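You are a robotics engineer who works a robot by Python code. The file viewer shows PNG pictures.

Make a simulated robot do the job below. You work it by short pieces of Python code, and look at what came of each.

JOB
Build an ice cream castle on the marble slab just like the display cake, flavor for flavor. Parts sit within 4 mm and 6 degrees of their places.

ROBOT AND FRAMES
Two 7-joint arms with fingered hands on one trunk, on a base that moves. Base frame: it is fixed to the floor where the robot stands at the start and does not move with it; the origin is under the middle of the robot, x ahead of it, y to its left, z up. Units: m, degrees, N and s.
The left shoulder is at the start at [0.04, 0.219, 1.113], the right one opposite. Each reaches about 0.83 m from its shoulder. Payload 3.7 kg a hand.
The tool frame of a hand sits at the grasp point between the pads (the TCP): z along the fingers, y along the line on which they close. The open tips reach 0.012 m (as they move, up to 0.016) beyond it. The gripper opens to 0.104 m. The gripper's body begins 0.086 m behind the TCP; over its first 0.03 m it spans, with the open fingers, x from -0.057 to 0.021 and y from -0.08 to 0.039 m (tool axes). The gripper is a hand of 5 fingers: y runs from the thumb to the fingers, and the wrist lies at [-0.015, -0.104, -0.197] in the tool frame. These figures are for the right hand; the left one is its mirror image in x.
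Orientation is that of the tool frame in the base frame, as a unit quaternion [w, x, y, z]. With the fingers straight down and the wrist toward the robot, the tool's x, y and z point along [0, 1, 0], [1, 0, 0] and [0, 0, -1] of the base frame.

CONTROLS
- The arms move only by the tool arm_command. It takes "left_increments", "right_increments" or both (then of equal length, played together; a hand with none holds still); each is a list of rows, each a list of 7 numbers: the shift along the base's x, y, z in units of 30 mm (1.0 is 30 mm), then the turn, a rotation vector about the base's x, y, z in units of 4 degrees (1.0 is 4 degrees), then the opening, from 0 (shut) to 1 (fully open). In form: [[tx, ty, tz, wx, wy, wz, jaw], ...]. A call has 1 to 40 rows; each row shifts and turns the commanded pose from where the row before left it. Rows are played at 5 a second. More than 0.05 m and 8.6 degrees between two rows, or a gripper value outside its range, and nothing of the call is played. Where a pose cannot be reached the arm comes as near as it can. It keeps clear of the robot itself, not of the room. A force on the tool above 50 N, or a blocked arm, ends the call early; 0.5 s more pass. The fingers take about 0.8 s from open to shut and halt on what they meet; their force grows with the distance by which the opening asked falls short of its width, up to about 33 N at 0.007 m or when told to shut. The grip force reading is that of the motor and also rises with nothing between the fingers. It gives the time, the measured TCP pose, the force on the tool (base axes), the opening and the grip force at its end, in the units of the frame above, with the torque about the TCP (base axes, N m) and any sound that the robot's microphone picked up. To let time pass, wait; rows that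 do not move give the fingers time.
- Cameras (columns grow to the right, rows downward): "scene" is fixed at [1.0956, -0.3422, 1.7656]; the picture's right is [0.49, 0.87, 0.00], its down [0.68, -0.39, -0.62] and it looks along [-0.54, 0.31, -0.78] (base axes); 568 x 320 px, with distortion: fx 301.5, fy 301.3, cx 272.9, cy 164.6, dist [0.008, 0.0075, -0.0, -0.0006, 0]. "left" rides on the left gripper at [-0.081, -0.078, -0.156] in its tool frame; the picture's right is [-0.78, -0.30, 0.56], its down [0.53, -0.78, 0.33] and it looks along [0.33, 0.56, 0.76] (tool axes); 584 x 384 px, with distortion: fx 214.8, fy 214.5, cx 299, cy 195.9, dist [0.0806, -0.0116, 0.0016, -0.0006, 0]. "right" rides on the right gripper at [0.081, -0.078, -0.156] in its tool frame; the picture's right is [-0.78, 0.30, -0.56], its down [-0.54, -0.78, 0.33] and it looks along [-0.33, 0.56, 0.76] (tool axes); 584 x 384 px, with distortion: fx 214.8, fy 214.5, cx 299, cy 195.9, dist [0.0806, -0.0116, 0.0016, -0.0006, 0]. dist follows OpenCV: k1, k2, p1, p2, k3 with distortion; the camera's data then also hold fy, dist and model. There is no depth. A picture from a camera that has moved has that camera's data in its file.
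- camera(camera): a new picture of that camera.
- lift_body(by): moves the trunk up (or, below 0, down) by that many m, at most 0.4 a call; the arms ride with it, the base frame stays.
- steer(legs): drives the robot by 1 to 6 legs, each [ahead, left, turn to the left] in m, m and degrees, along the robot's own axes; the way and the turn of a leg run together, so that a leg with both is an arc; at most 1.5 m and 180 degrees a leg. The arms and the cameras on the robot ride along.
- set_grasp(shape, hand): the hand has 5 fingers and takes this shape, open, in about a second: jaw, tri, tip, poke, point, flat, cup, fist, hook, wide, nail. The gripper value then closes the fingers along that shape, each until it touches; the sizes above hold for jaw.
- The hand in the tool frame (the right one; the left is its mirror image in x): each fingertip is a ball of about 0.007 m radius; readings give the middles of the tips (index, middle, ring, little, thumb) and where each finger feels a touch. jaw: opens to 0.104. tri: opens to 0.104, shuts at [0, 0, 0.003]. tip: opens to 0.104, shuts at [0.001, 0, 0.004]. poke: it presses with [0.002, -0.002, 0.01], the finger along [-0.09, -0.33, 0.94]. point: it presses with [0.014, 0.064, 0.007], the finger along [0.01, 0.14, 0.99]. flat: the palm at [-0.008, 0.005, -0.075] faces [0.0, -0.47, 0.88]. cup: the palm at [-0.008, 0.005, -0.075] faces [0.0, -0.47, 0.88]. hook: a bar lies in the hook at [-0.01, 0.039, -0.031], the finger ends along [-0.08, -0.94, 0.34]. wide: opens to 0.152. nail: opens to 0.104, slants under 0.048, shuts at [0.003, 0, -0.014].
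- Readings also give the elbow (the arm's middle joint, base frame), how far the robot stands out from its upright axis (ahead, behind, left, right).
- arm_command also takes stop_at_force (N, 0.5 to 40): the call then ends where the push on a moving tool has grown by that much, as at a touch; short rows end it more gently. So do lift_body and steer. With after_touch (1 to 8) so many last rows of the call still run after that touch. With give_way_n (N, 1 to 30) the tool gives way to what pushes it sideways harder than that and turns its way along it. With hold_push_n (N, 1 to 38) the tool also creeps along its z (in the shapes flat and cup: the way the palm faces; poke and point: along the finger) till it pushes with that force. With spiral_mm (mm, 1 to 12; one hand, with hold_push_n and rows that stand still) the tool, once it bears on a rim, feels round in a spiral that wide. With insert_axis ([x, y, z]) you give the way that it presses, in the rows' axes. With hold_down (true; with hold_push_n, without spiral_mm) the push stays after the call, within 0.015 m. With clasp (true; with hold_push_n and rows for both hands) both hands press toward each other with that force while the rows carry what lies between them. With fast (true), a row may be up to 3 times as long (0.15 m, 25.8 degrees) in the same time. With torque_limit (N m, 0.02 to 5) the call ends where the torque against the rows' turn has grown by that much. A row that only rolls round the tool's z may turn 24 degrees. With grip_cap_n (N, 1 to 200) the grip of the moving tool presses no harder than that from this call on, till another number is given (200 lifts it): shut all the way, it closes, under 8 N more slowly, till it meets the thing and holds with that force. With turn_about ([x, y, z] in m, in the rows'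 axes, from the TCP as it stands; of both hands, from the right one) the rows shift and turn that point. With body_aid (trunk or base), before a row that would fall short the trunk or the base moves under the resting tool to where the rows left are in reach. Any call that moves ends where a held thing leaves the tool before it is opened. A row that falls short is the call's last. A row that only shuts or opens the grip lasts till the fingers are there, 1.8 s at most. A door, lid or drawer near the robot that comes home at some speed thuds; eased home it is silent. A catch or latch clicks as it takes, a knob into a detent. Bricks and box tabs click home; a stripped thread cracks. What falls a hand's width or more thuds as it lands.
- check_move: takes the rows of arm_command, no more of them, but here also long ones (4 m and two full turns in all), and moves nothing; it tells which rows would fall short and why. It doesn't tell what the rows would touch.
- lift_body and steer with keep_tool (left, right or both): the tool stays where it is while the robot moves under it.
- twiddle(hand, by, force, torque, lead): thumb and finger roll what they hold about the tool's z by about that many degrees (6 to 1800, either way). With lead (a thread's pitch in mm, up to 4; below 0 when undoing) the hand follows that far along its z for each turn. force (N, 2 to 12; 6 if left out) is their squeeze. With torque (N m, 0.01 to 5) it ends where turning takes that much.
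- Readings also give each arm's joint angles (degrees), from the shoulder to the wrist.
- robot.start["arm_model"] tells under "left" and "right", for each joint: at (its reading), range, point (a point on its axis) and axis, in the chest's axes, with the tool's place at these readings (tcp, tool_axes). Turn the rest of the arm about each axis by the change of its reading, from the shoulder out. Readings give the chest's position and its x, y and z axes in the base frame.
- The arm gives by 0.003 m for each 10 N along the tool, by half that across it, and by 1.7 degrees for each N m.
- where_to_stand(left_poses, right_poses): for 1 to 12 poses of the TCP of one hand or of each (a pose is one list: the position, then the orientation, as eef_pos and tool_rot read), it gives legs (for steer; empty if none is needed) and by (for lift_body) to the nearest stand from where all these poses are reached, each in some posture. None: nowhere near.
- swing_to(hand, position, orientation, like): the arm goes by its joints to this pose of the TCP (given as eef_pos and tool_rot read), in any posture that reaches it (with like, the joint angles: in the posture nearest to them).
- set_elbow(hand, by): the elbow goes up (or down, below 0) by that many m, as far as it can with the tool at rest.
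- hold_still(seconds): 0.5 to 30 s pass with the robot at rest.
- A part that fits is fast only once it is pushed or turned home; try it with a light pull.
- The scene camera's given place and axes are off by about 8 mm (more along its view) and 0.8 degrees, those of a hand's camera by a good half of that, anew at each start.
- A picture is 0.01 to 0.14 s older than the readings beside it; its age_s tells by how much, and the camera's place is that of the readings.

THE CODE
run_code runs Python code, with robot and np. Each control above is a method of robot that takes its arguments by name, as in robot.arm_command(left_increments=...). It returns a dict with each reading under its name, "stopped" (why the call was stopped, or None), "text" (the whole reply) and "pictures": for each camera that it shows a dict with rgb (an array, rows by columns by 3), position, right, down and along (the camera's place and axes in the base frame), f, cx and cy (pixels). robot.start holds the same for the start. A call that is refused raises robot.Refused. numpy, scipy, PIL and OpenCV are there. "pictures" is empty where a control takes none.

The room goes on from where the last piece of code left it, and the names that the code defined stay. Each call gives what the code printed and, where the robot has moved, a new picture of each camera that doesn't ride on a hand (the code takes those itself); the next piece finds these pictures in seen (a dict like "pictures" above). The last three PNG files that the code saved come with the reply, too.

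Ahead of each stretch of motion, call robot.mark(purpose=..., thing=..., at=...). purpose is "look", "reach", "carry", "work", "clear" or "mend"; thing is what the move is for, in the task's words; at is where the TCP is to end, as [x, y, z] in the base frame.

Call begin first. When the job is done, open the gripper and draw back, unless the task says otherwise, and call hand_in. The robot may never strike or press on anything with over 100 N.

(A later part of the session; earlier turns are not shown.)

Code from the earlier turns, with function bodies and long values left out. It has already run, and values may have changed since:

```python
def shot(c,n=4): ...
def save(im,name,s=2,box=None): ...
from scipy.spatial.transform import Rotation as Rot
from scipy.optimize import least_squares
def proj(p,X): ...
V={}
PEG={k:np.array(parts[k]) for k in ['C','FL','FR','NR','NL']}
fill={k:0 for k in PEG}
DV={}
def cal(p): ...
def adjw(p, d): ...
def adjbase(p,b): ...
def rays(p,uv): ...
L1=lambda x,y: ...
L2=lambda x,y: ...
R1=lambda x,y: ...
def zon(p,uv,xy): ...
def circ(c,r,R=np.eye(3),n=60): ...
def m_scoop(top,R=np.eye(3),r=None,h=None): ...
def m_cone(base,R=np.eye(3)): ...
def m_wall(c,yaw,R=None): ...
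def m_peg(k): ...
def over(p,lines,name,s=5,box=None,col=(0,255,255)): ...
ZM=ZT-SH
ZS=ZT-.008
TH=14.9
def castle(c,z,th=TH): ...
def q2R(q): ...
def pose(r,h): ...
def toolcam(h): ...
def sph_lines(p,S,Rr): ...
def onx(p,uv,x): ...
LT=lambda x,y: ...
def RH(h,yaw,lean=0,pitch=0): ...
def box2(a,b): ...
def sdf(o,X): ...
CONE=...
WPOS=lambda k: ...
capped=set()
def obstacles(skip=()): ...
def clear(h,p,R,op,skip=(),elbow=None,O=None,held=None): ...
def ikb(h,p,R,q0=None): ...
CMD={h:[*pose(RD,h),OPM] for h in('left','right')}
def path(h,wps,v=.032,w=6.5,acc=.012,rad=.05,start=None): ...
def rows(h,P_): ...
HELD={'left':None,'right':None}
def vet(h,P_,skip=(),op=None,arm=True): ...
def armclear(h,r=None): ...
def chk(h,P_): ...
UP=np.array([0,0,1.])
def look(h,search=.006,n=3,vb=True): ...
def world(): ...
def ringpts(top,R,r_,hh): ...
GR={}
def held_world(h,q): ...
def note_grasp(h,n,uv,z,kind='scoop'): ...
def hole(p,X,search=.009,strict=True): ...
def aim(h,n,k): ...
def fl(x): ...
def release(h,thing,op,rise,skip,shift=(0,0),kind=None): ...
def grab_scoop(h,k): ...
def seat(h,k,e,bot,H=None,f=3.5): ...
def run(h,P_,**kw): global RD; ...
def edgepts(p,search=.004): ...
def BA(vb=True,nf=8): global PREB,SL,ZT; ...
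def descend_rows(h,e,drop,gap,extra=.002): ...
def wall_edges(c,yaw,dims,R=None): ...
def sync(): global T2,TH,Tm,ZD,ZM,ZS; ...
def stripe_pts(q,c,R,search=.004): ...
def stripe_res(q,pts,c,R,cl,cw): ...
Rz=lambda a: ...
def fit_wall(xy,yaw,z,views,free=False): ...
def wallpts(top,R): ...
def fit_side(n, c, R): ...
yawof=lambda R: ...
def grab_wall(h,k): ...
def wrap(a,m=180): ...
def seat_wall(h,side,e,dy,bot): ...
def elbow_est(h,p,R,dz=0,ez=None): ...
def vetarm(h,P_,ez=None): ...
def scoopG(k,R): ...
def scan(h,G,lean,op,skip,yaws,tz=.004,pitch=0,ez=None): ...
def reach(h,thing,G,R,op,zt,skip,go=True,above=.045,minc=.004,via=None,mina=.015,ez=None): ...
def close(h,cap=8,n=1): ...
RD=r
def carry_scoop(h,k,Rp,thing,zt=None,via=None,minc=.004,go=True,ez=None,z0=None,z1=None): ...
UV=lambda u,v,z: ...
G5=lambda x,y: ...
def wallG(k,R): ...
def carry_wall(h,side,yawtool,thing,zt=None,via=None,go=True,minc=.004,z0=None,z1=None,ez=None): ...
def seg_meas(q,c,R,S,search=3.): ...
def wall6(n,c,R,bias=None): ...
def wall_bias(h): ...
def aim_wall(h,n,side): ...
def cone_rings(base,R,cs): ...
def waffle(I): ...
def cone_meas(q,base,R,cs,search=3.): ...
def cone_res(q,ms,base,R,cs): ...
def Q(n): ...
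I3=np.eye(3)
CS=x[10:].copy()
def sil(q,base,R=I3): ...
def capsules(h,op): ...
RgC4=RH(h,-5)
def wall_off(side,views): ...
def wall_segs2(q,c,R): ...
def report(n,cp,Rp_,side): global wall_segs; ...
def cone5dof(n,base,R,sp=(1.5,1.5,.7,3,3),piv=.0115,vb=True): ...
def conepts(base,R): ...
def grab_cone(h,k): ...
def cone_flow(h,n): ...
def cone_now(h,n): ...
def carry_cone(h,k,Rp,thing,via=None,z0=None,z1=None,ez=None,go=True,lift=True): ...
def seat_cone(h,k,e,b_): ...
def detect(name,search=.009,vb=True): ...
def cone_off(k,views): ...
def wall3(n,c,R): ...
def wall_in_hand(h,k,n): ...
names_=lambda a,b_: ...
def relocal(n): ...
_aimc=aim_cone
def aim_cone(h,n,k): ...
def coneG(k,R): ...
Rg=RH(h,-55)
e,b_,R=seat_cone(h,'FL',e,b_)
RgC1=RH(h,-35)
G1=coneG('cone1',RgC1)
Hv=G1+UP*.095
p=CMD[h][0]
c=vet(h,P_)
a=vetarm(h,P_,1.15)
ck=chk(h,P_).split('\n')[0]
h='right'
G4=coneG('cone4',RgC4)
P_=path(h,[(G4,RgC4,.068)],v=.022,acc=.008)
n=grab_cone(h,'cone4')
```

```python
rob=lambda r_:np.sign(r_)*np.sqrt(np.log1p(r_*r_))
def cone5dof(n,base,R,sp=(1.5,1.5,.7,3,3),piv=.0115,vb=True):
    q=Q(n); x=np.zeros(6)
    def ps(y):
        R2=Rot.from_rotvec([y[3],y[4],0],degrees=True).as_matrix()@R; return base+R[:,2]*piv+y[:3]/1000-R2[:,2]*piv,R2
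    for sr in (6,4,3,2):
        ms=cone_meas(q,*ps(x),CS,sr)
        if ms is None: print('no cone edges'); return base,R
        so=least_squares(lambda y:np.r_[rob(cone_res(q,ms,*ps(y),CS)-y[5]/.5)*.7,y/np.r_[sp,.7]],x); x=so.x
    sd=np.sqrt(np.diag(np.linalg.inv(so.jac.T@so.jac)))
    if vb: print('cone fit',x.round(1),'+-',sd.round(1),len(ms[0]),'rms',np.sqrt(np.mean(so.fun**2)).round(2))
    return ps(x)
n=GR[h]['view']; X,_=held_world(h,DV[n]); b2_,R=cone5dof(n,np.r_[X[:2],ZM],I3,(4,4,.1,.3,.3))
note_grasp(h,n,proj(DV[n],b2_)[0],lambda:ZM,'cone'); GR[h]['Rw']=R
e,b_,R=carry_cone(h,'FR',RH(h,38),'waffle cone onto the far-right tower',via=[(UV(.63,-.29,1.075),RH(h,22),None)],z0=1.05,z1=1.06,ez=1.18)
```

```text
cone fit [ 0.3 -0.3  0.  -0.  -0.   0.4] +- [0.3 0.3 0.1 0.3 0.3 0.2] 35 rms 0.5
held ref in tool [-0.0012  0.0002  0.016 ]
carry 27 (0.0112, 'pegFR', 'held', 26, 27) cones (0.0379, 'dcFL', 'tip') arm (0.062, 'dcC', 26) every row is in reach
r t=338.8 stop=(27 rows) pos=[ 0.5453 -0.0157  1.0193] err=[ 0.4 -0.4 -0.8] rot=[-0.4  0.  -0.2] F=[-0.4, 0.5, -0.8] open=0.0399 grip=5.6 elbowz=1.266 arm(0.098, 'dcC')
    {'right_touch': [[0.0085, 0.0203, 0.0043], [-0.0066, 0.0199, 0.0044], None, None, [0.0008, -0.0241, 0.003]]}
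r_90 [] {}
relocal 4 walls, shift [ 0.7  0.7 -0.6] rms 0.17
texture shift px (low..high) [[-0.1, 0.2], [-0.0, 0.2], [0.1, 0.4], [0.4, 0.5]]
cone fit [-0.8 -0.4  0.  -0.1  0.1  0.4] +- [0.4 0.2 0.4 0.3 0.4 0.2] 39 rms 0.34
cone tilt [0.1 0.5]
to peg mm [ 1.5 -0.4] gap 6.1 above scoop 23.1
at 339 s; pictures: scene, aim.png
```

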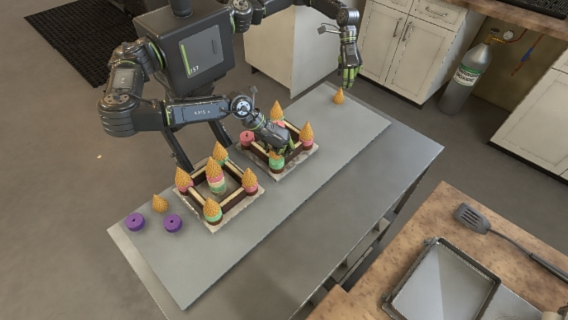

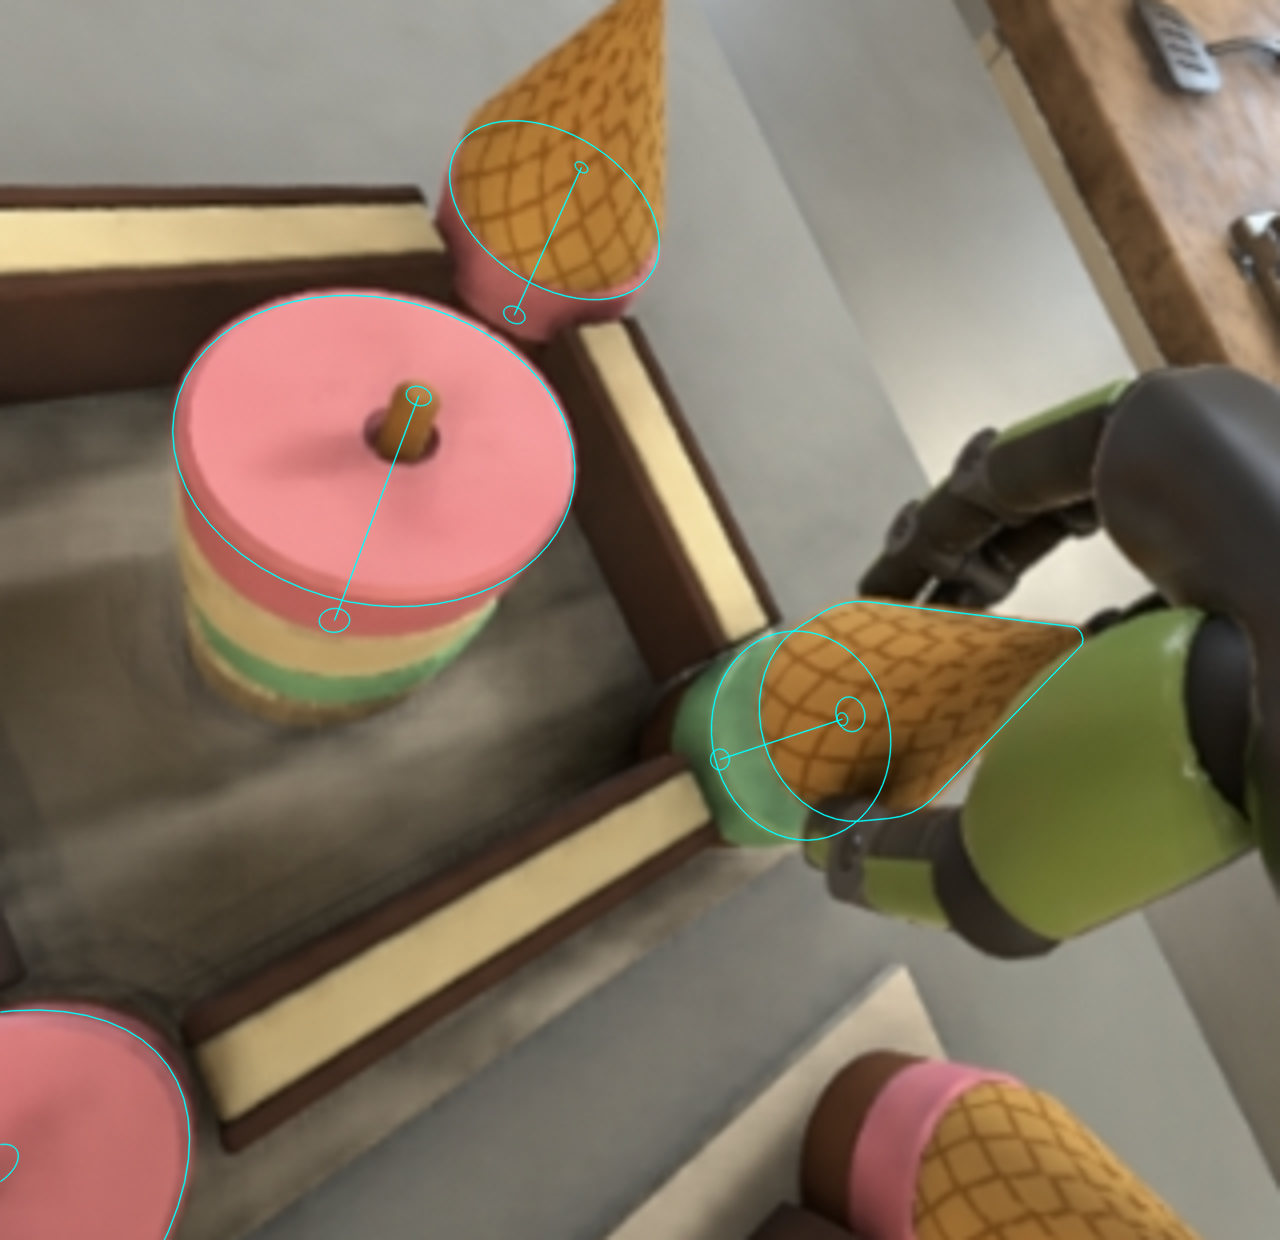

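```python
e,b_,R=seat_cone(h,'FR',e,b_)
assert abs(b_[2]-ZS-fill['FR'])<.003
capped.add('FR'); release(h,'waffle cone',.066,.085,['towFR'])
n=look(h); BA(False); sync(); relocal(n)
Rg=RH(h,45); via=[(UV(.50,-.235,1.135),None,None),(UV(.42,-.42,1.145),None,.068)]
reach(h,'waffle cone',coneG('cone5',Rg),Rg,.068,1.08,[],above=.13,minc=.003,ez=1.2,via=via)
n=grab_cone(h,'cone5')
GR['busy']='NR'
carry_cone(h,'NR',RH(h,47),'waffle cone onto the near-right tower',via=[(UV(.365,-.43,1.105),None,None),(UV(.365,-.26,1.105),None,None)],z0=1.08,z1=1.085,ez=1.2,go=False)
```

```text
r t=341.1 stop=(10 rows) pos=[ 0.5473 -0.0151  0.9955] err=[0.6 0.9 1.1] rot=[-0.  -0.  -0.1] F=[0.6, -0.3, 1.4] open=0.0387 grip=5.3 elbowz=1.252 arm(0.078, 'dcC')
    {'right_touch': [[0.008, 0.0199, 0.0039], [-0.0067, 0.0211, 0.004], None, None, [0.0004, -0.0239, 0.0027]]}
r_91 [] {}
went 24.0 of 23.1
relocal 4 walls, shift [0.5 0.2 0. ] rms 0.13
texture shift px (low..high) [[-0.0, 0.4], [0.1, 0.3], [0.2, 0.5], [0.5, 0.6]]
cone fit [-0.7 -0.3  0.  -0.1  0.1  0.4] +- [0.4 0.2 0.4 0.4 0.4 0.2] 40 rms 0.42
cone tilt [0.1 0.4]
to peg mm [-0.6  0. ] gap -18.3 above scoop -1.3
release vet (0.0058, 'capFR', 'curl', 0, 6)
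r t=343.7 stop=(7 rows) pos=[ 0.5478 -0.0158  1.0798] err=[ 0.9 -0.2 -0.1] rot=[-0.1  0.  -0. ] F=[-0.4, 0.1, -0.3] open=0.0685 grip=0.0 elbowz=1.295 arm(0.145, 'dcC')
r_92 [] {}
relocal 4 walls, shift [0.5 0.3 0.1] rms 0.11
reach 22 (0.0042, 'cone5', 'curl', 21, 22) arm (0.097, 'dcC', 0) every row is in reach
r t=349.0 stop=(22 rows) pos=[ 0.4809 -0.412   0.9263] err=[-1.7 -0.4  0.5] rot=[ 0.5 -0.   0.3] F=[-0.1, 0.1, 0.4] open=0.0699 grip=0.1 elbowz=1.194 arm(0.134, 'cone5')
r_93 ['pur2'] {}
cone fit [-0.1  0.4  0.  -0.   0.   0.2] +- [0.3 0.2 0.3 0.1 0.1 0.2] 31 rms 0.19
band in tool [-0.0007  0.0011  0.0039]
r t=350.7 stop=(1 rows) pos=[ 0.4809 -0.412   0.9264] err=[-0.5 -0.1  0.3] rot=[ 0.1 -0.   0.1] F=[-0.5, 0.2, 1.1] open=0.0397 grip=6.0 elbowz=1.194 arm(0.134, 'cone5')
    {'right_touch': [[0.0087, 0.017, 0.005], None, None, None, [0.0014, -0.0267, 0.0027]]}
r t=351.6 stop=(2 rows) pos=[ 0.4809 -0.4121  0.9263] err=[-0.3 -0.2  0.1] rot=[ 0.1 -0.   0. ] F=[0.4, -0.9, -1.0] open=0.0392 grip=5.9 elbowz=1.194 arm(0.134, 'cone5')
    {'right_touch': [[0.008, 0.019, 0.0036], [-0.0059, 0.0196, 0.0031], None, None, [0.0008, -0.0251, 0.0028]]}
   tips [[0.0088, 0.0242, 0.0043], [-0.0087, 0.0251, 0.0034], [0.0005, -0.0306, 0.0034]]
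r_94 ['pur2'] {}
cone fit [-0.6  0.1  0.   0.1 -0.   0.3] +- [0.4 0.3 0.3 0.6 0.9 0.3] 25 rms 0.22
held ref in tool [-0.0004 -0.0009  0.016 ]
carry 26 (0.0114, 'pegNR', 'held', 25, 26) cones (0.0232, 'dNR', 'fing') arm (0.114, 'dcNR', 25) every row is in reach
at 352 s; pictures: scene, aim.png, grab.png
```

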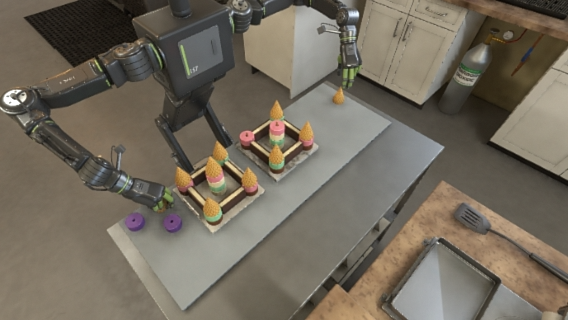

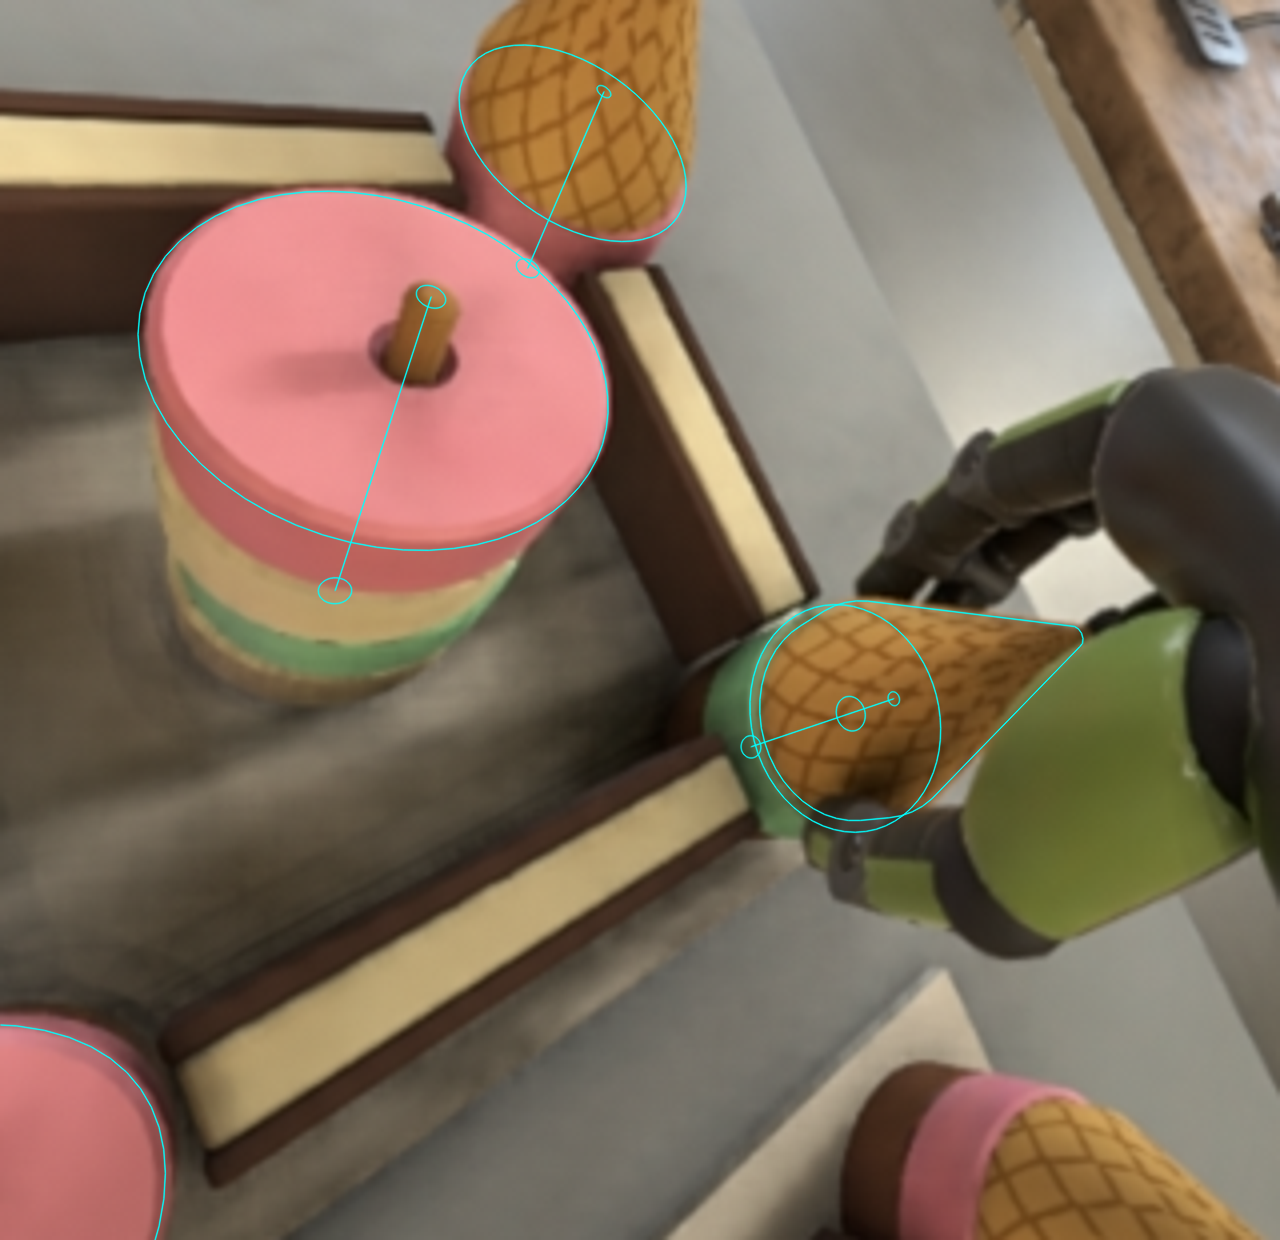

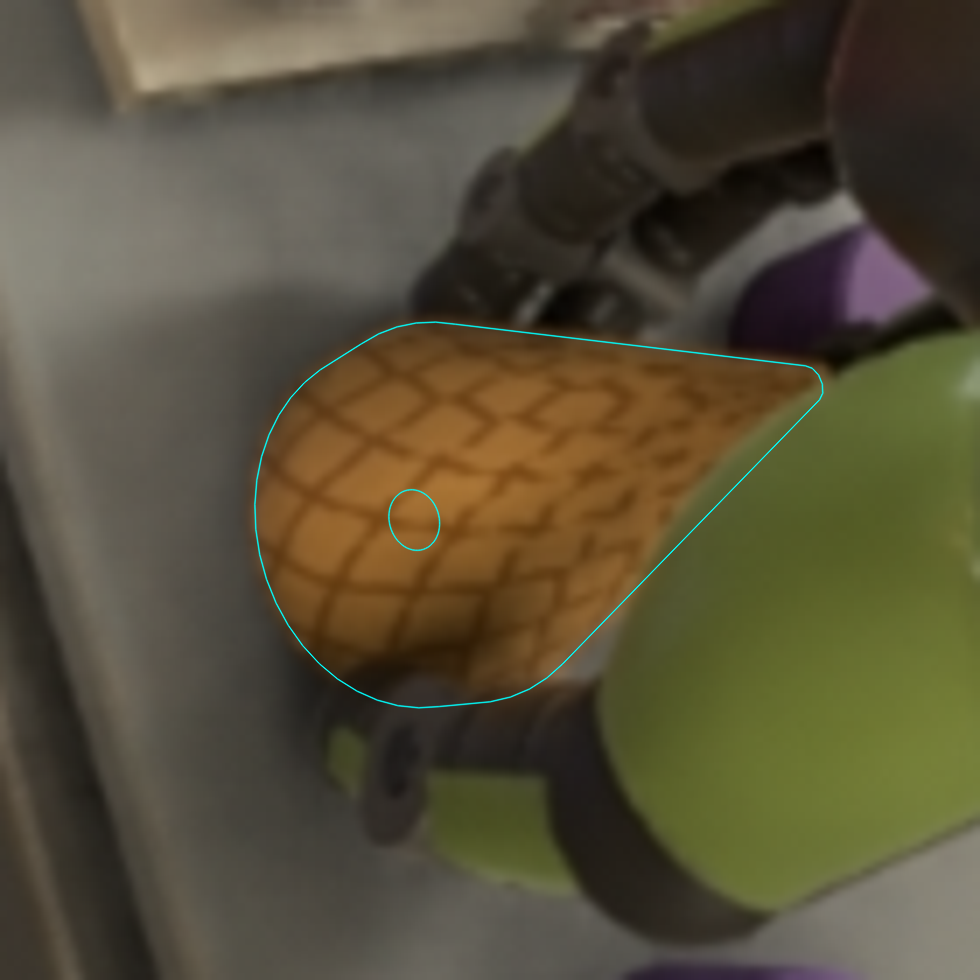

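```python
e,b_,R=carry_cone(h,'NR',RH(h,47),'waffle cone onto the near-right tower',via=[(UV(.365,-.43,1.11),None,None),(UV(.365,-.26,1.11),None,None)],z0=1.085,z1=1.09,ez=1.2)
```

```text
carry 26 (0.0114, 'pegNR', 'held', 25, 26) cones (0.0232, 'dNR', 'fing') arm (0.114, 'dcNR', 25) every row is in reach
r t=357.9 stop=(26 rows) pos=[ 0.4019 -0.0527  1.0197] err=[ 1.1 -0.  -0.3] rot=[-0.1  0.1 -0.1] F=[0.2, 1.0, -0.2] open=0.0389 grip=5.1 elbowz=1.253 arm(0.141, 'dcNL')
    {'right_touch': [[0.0077, 0.0192, 0.0044], [-0.0055, 0.0204, 0.0025], None, None, [0.0006, -0.0257, 0.0036]]}
r_95 [] {}
relocal 2 walls, shift [-0.3  0.8  0.4] rms 0.2
texture shift px (low..high) [[0.4, 0.3], [0.5, 0.2], [0.4, 0.2], [0.4, 0.1]]
cone fit [-0.2  0.  -0.  -0.   0.   0.1] +- [0.4 0.2 0.4 0.4 0.5 0.2] 27 rms 0.4
cone tilt [-0.   0.4]
to peg mm [-1.2  0. ] gap 6.6 above scoop 23.6
at 358 s; pictures: scene, aim.png
```

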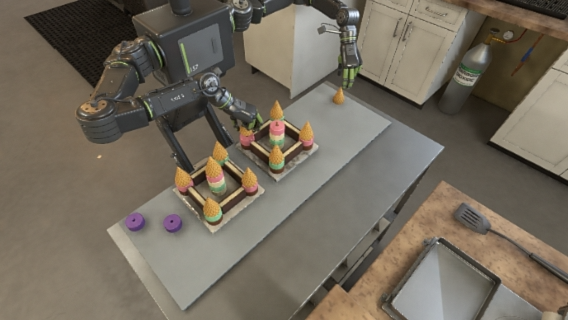

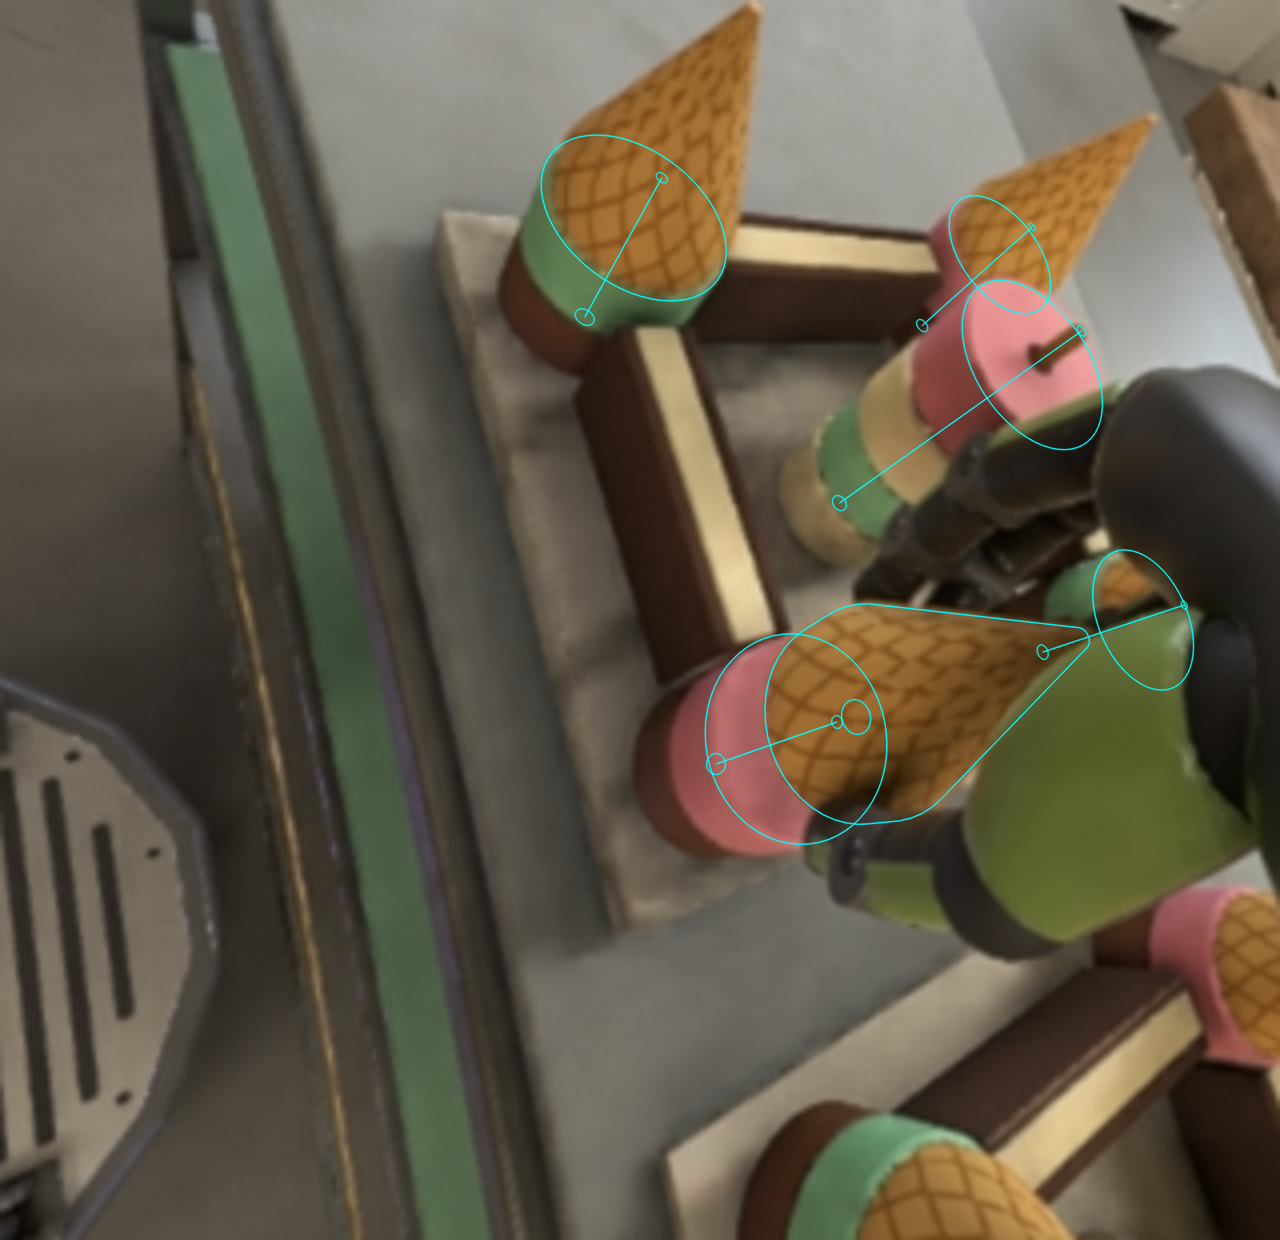

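```python
e,b_,R=seat_cone(h,'NR',e,b_)
assert abs(b_[2]-ZS-fill['NR'])<.003
capped.add('NR'); HELD[h]=None
def release_to(h,thing,op,rise,tgt,R,skip,ez=None,op2=None):
    p,Rh,o=CMD[h]; HELD[h]=None
    up=path(h,[(p+UP*rise,None,op),(tgt,R,op2 or op)],v=.028,acc=.009,rad=.045,start=[p,Rh,op]); P_=[(p,Rh,op)]+up
    c=vet(h,up,skip); a=vetarm(h,up,ez); ck=chk(h,P_).split('\n')[0]; print(len(P_),c,a,ck); assert c[0]>.003 and a[0]>.015 and ck.startswith('every')
    robot.mark(purpose='clear',thing=thing,at=fl(tgt)); return run(h,P_)
release_to(h,'waffle cone',.066,.125,UV(.39,-.31,1.21),RH(h,42),['towNR'],1.22,.08)
n=look(h); BA(False); sync(); relocal(n); save(V[n]['rgb'],'r.png',2)
h='left'; CMD[h][0]=(CMD[h][0]+pose(RD,h)[0])/2
G1=coneG('cone1',RgC1); P_=path(h,[(G1,RgC1,.068)],v=.022,acc=.008); print(vet(h,P_,['mat']))
robot.mark(purpose='reach',thing='waffle cone',at=fl(G1)); run(h,P_)
n=grab_cone(h,'cone1')
GR['busy']='C'
carry_cone(h,'C',RH(h,-50),'waffle cone onto the centre tower',via=[(UV(.447,.08,1.11),RH(h,-44),None)],z0=1.06,z1=1.11,ez=1.17,go=False)
```

```text
r t=360.2 stop=(10 rows) pos=[ 0.4018 -0.0515  0.9945] err=[1.4 1.2 0.3] rot=[-0.1 -0.4  0.2] F=[-0.2, 0.3, 1.1] open=0.0389 grip=5.5 elbowz=1.235 arm(0.119, 'dcNL')
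    {'right_touch': [[0.0087, 0.0185, 0.0043], [-0.0056, 0.02, 0.0031], None, None, [0.0015, -0.0247, 0.0033]]}
r_96 [] {}
went 25.3 of 23.6
relocal 2 walls, shift [-0.2 -0.  -0.1] rms 0.09
texture shift px (low..high) [[0.1, -0.1], [0.2, -0.0], [0.3, 0.0], [0.2, 0.1]]
cone fit [ 0.   0.3  0.   0.1 -0.   0.3] +- [0.4 0.3 0.4 0.4 0.5 0.2] 27 rms 0.6
cone tilt [-0.4  0.7]
to peg mm [-0.3  0.1] gap -17.8 above scoop -0.8
15 (0.0046, 'capNR', 'curl', 0, 14) (0.12, 'dcNR', 0) every row is in reach
r t=365.0 stop=(15 rows) pos=[ 0.4561 -0.2015  1.2089] err=[ 0.4 -0.1 -1.1] rot=[-0.1 -0.2 -0.1] F=[0.7, 0.9, 0.0] open=0.0816 grip=0.0 elbowz=1.285 arm(0.281, 'dcNR')
r_97 ['pur1'] {}
relocal 4 walls, shift [-0.1 -0.1  0.5] rms 0.24
(0.0042, 'cone1', 'curl', 6, 7)
l t=366.8 stop=(7 rows) pos=[0.3525 0.4029 0.9263] err=[1.3 0.2 0.5] rot=[ 0.  -0.3 -0.1] F=[-0.2, 0.5, -0.1] open=0.0692 grip=0.1 elbowz=1.201 arm(0.132, 'cone1')
l_98 [] {}
cone fit [ 0.2  1.1  0.   0.   0.  -0. ] +- [0.3 0.2 0.3 0.1 0.1 0.1] 52 rms 0.26
band in tool [ 0.0008 -0.0007  0.0037]
l t=368.3 stop=(1 rows) pos=[0.3526 0.4029 0.9266] err=[0.9 0.1 0.6] rot=[ 0.  -0.2 -0. ] F=[-0.7, 0.1, 0.1] open=0.0407 grip=8.5 elbowz=1.201 arm(0.132, 'cone1')
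    {'left_touch': [[-0.0079, 0.0203, 0.0042], [0.0071, 0.0208, 0.0045], None, None, [-0.0006, -0.0239, 0.0028]]}
   tips [[-0.009, 0.0253, 0.0042], [0.0074, 0.027, 0.0046], [0.0, -0.0293, 0.003]]
l_99 [] {}
cone fit [ 1.3 -0.1  0.  -0.2 -0.1  0.1] +- [0.3 0.4 0.3 0.6 1.  0.4] 28 rms 0.26
held ref in tool [ 0.001  -0.0017  0.0159]
carry 24 (0.0114, 'pegC', 'held', 23, 24) cones (0.0613, 'capFL', 'tip') arm (0.157, 'capNL', 23) every row is in reach
at 368 s; pictures: scene, aim.png, r.png, grab.png
```

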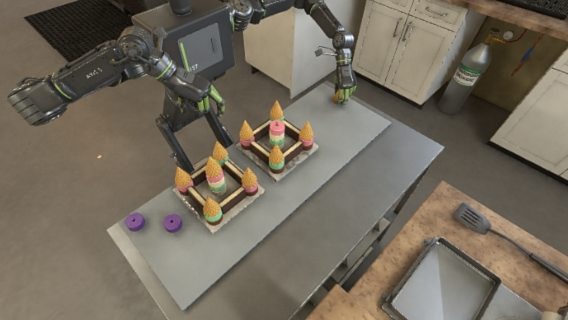

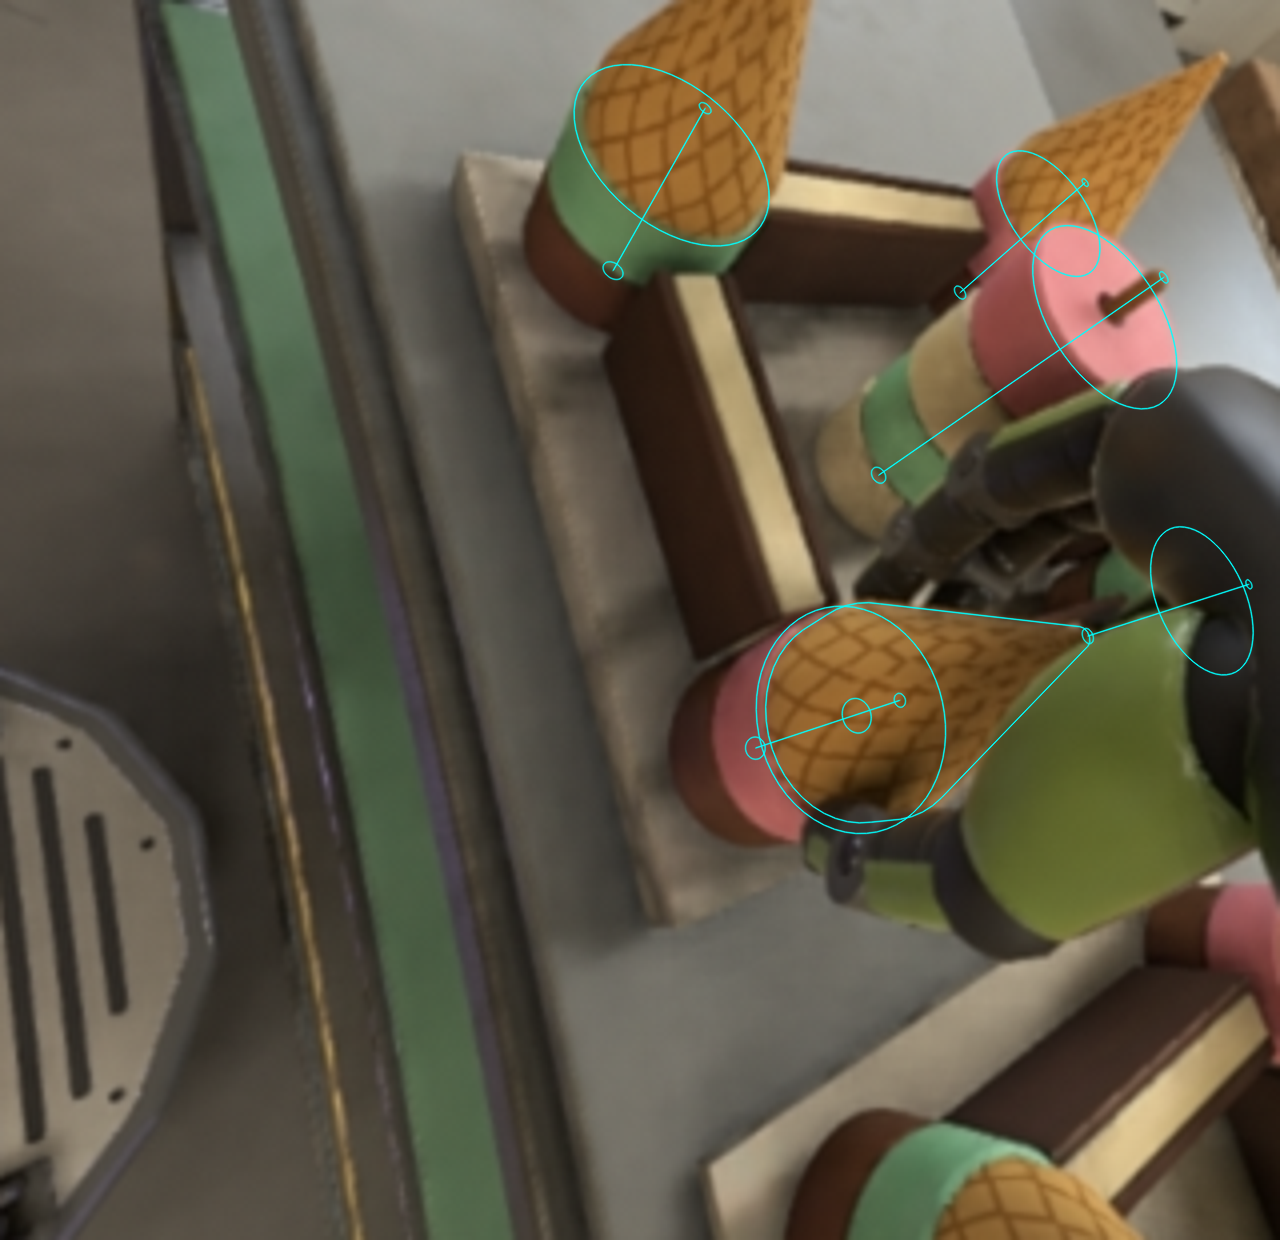

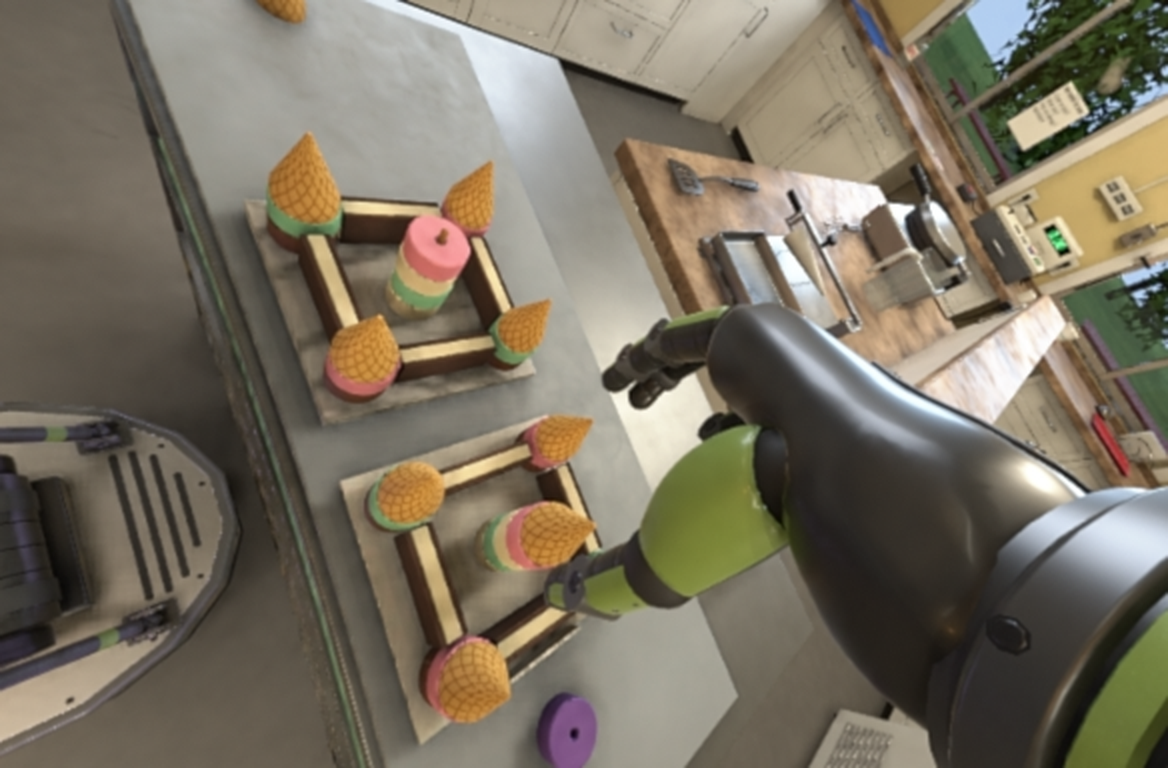

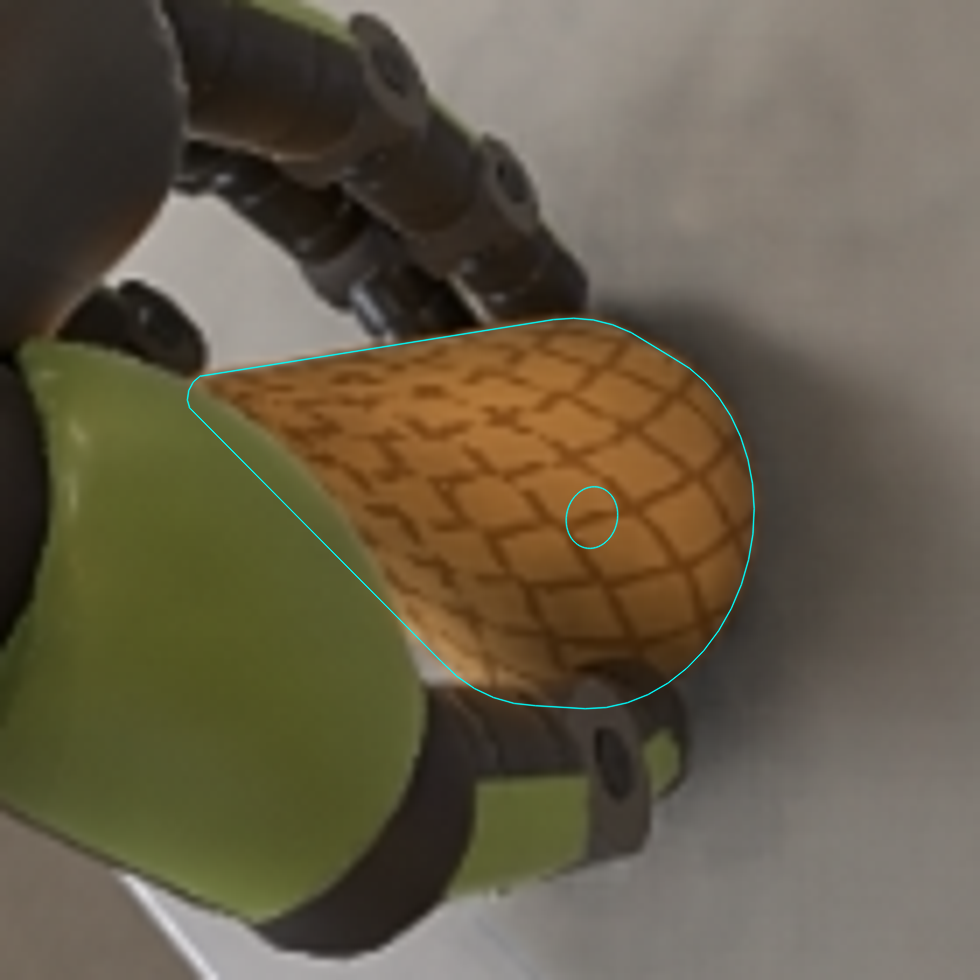

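```python
e,b_,R=carry_cone(h,'C',RH(h,-50),'waffle cone onto the centre tower',via=[(UV(.447,.08,1.105),RH(h,-44),None)],z0=1.06,z1=1.10,ez=1.17)
```

```text
carry 24 (0.0114, 'pegC', 'held', 23, 24) cones (0.0558, 'capFL', 'tip') arm (0.157, 'capNL', 23) every row is in reach
l t=374.3 stop=(24 rows) pos=[0.4563 0.0348 1.0735] err=[ 1.  -1.3  1.5] rot=[-0.3 -0.2  0.2] F=[0.4, 0.0, 0.7] open=0.0385 grip=7.9 elbowz=1.187 arm(0.165, 'capNL')
    {'left_touch': [[-0.0079, 0.0208, 0.004], [0.0072, 0.0203, 0.0049], None, None, [0.0003, -0.0239, 0.0033]]}
l_100 [] {}
relocal 3 walls, shift [-0.  -0.   0.2] rms 0.1
texture shift px (low..high) [[-0.2, -0.7], [-0.3, -0.7], [-0.4, -0.8], [-0.3, -0.9]]
cone fit [ 0.5 -0.1  0.  -0.  -0.   0.3] +- [0.4 0.5 0.4 0.5 0.5 0.4] 25 rms 0.42
cone tilt [0.  0.3]
to peg mm [-0.9  1.4] gap 7.6 above scoop 24.6
at 374 s; pictures: scene, aim.png
```

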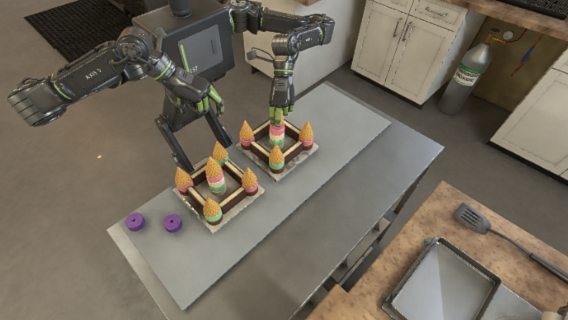

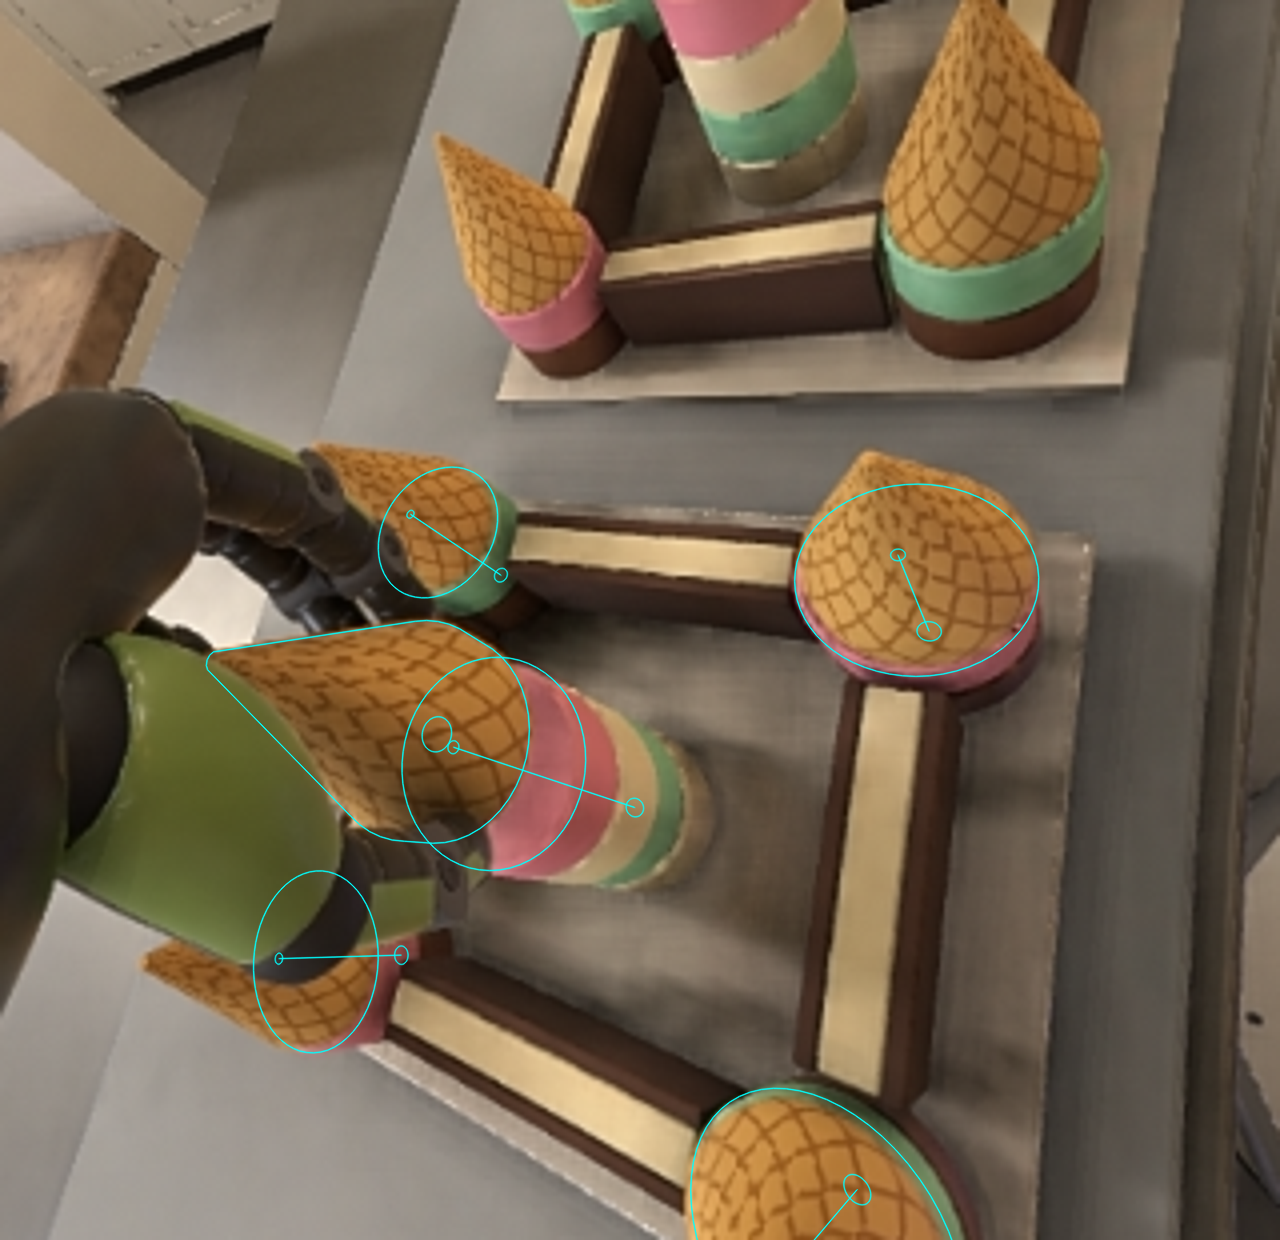

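```python
e,b_,R=seat_cone(h,'C',e,b_)
assert abs(b_[2]-ZS-fill['C'])<.003
capped.add('C')
release_to(h,'waffle cone',.066,.125,UV(.44,.11,1.22),RH(h,-50),['towC'],1.18,.085)
nl=look('left',n=6); nr=look('right',n=6); BA(False); sync(); relocal(nl); relocal(nr)
def cone_off(k,views):
    b0=np.r_[PEG[k],ZS+fill[k]]; x=np.zeros(6)
    ps=lambda y:(b0+y[:3]/1000,Rot.from_rotvec([y[3],y[4],0],degrees=True).as_matrix())
    for sr in(4,3,2):
        ob=[(n_,cone_meas(Q(n_),*ps(x),CS,sr)) for n_ in views]; ob=[o for o in ob if o[1]]
        so=least_squares(lambda y:np.r_[np.concatenate([rob(cone_res(DV[n_],ms,*ps(y),CS)-y[5]/.5)*.7 for n_,ms in ob]),y/[4,4,4,6,6,.5]],x); x=so.x
    print(k,'cone off mm xyz / tilt deg',x[:5].round(1),'+-',np.sqrt(np.diag(np.linalg.inv(so.jac.T@so.jac)))[:5].round(1),[(o[0],len(o[1][0])) for o in ob])
for k in PEG: cone_off(k,[nl,nr])
for sd_ in 'LRNF': wall_off(sd_,[nl,nr])
Mc=castle(PEG['C'],ZS,TH)
def crop(n_,s_):
    u=proj(DV[n_],np.vstack(Mc)); return (int(u[:,0].min())-12,int(u[:,1].min())-12,int(u[:,0].max())+12,int(u[:,1].max())+12)
over(Q(nl),Mc,'l.png',6,crop(nl,6)); over(Q(nr),Mc,'r.png',6,crop(nr,6))
save(shot('scene',8)['rgb'],'s.png',7,(160,88,330,245))
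```

```text
l t=377.1 stop=stopped in row 10 (left hand): the force on the tool changed by as much as (10 rows) pos=[0.4544 0.0359 1.0498] err=[-0.7 -0.7  3.4] rot=[-0.1 -0.   0.1] F=[0.1, 0.8, 0.6] open=0.0391 grip=7.9 elbowz=1.177 arm(0.146, 'capNL')
    {'left_touch': [[-0.0081, 0.0197, 0.0045], [0.0067, 0.0215, 0.0042], None, None, [-0.0008, -0.0235, 0.0028]]}
l_101 [] {}
went 23.3 of 24.6
relocal 3 walls, shift [ 0.5 -0.2  0.5] rms 0.14
texture shift px (low..high) [[-0.2, -0.5], [-0.2, -0.5], [-0.2, -0.6], [-0.0, -0.7]]
cone fit [ 0.3 -0.4  0.  -0.   0.   0.1] +- [0.4 0.5 0.4 0.5 0.5 0.4] 26 rms 0.44
cone tilt [0.1 0.3]
to peg mm [0.3 0.4] gap -16.5 above scoop 0.5
15 (0.0049, 'capC', 'curl', 0, 14) (0.139, 'capC', 0) every row is in reach
l t=381.8 stop=(15 rows) pos=[0.3979 0.2196 1.2175] err=[-0.   2.  -2.5] rot=[-0.   0.3  0.1] F=[0.8, 0.5, 0.0] open=0.0880 grip=0.0 elbowz=1.232 arm(0.263, 'mat')
l_102 [] {}
r_103 ['pur1'] {}
relocal 4 walls, shift [-0.2  0.4 -0.5] rms 0.31
relocal 4 walls, shift [-0.   0.   0.4] rms 0.25
C cone off mm xyz / tilt deg [ 0.5  0.3  0.6  0.8 -0.8] +- [0.4 0.4 0.6 0.5 1. ] [('l_102', 42), ('r_103', 51)]
FL cone off mm xyz / tilt deg [-1.4 -1.1  0.1  0.6 -1. ] +- [0.5 0.4 0.7 0.7 0.5] [('l_102', 50), ('r_103', 49)]
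FR cone off mm xyz / tilt deg [-1.3 -0.5 -0.3  0.1 -0.9] +- [0.4 0.3 0.6 0.6 1. ] [('l_102', 47), ('r_103', 51)]
NR cone off mm xyz / tilt deg [-1.  -0.4  1.2  1.3 -0.1] +- [0.2 0.3 0.5 0.7 0.4] [('l_102', 59), ('r_103', 58)]
NL cone off mm xyz / tilt deg [-0.2 -0.6 -0.7  1.3 -0.3] +- [0.2 0.3 0.4 0.5 0.4] [('l_102', 42), ('r_103', 69)]
L off along/across mm [0.6 1. ] yaw 0.2 [32 29  3  6] 0.64
R off along/across mm [ 0.7 -2.1] yaw 0.5 [28 31  3  6] 0.65
N off along/across mm [-1.2  0.6] yaw 0.6 [34 33  4  3] 0.46
F off along/across mm [-0.2 -0.5] yaw 0.9 [33 34  5  5] 0.62
at 382 s; pictures: scene, l.png, r.png, s.png
```

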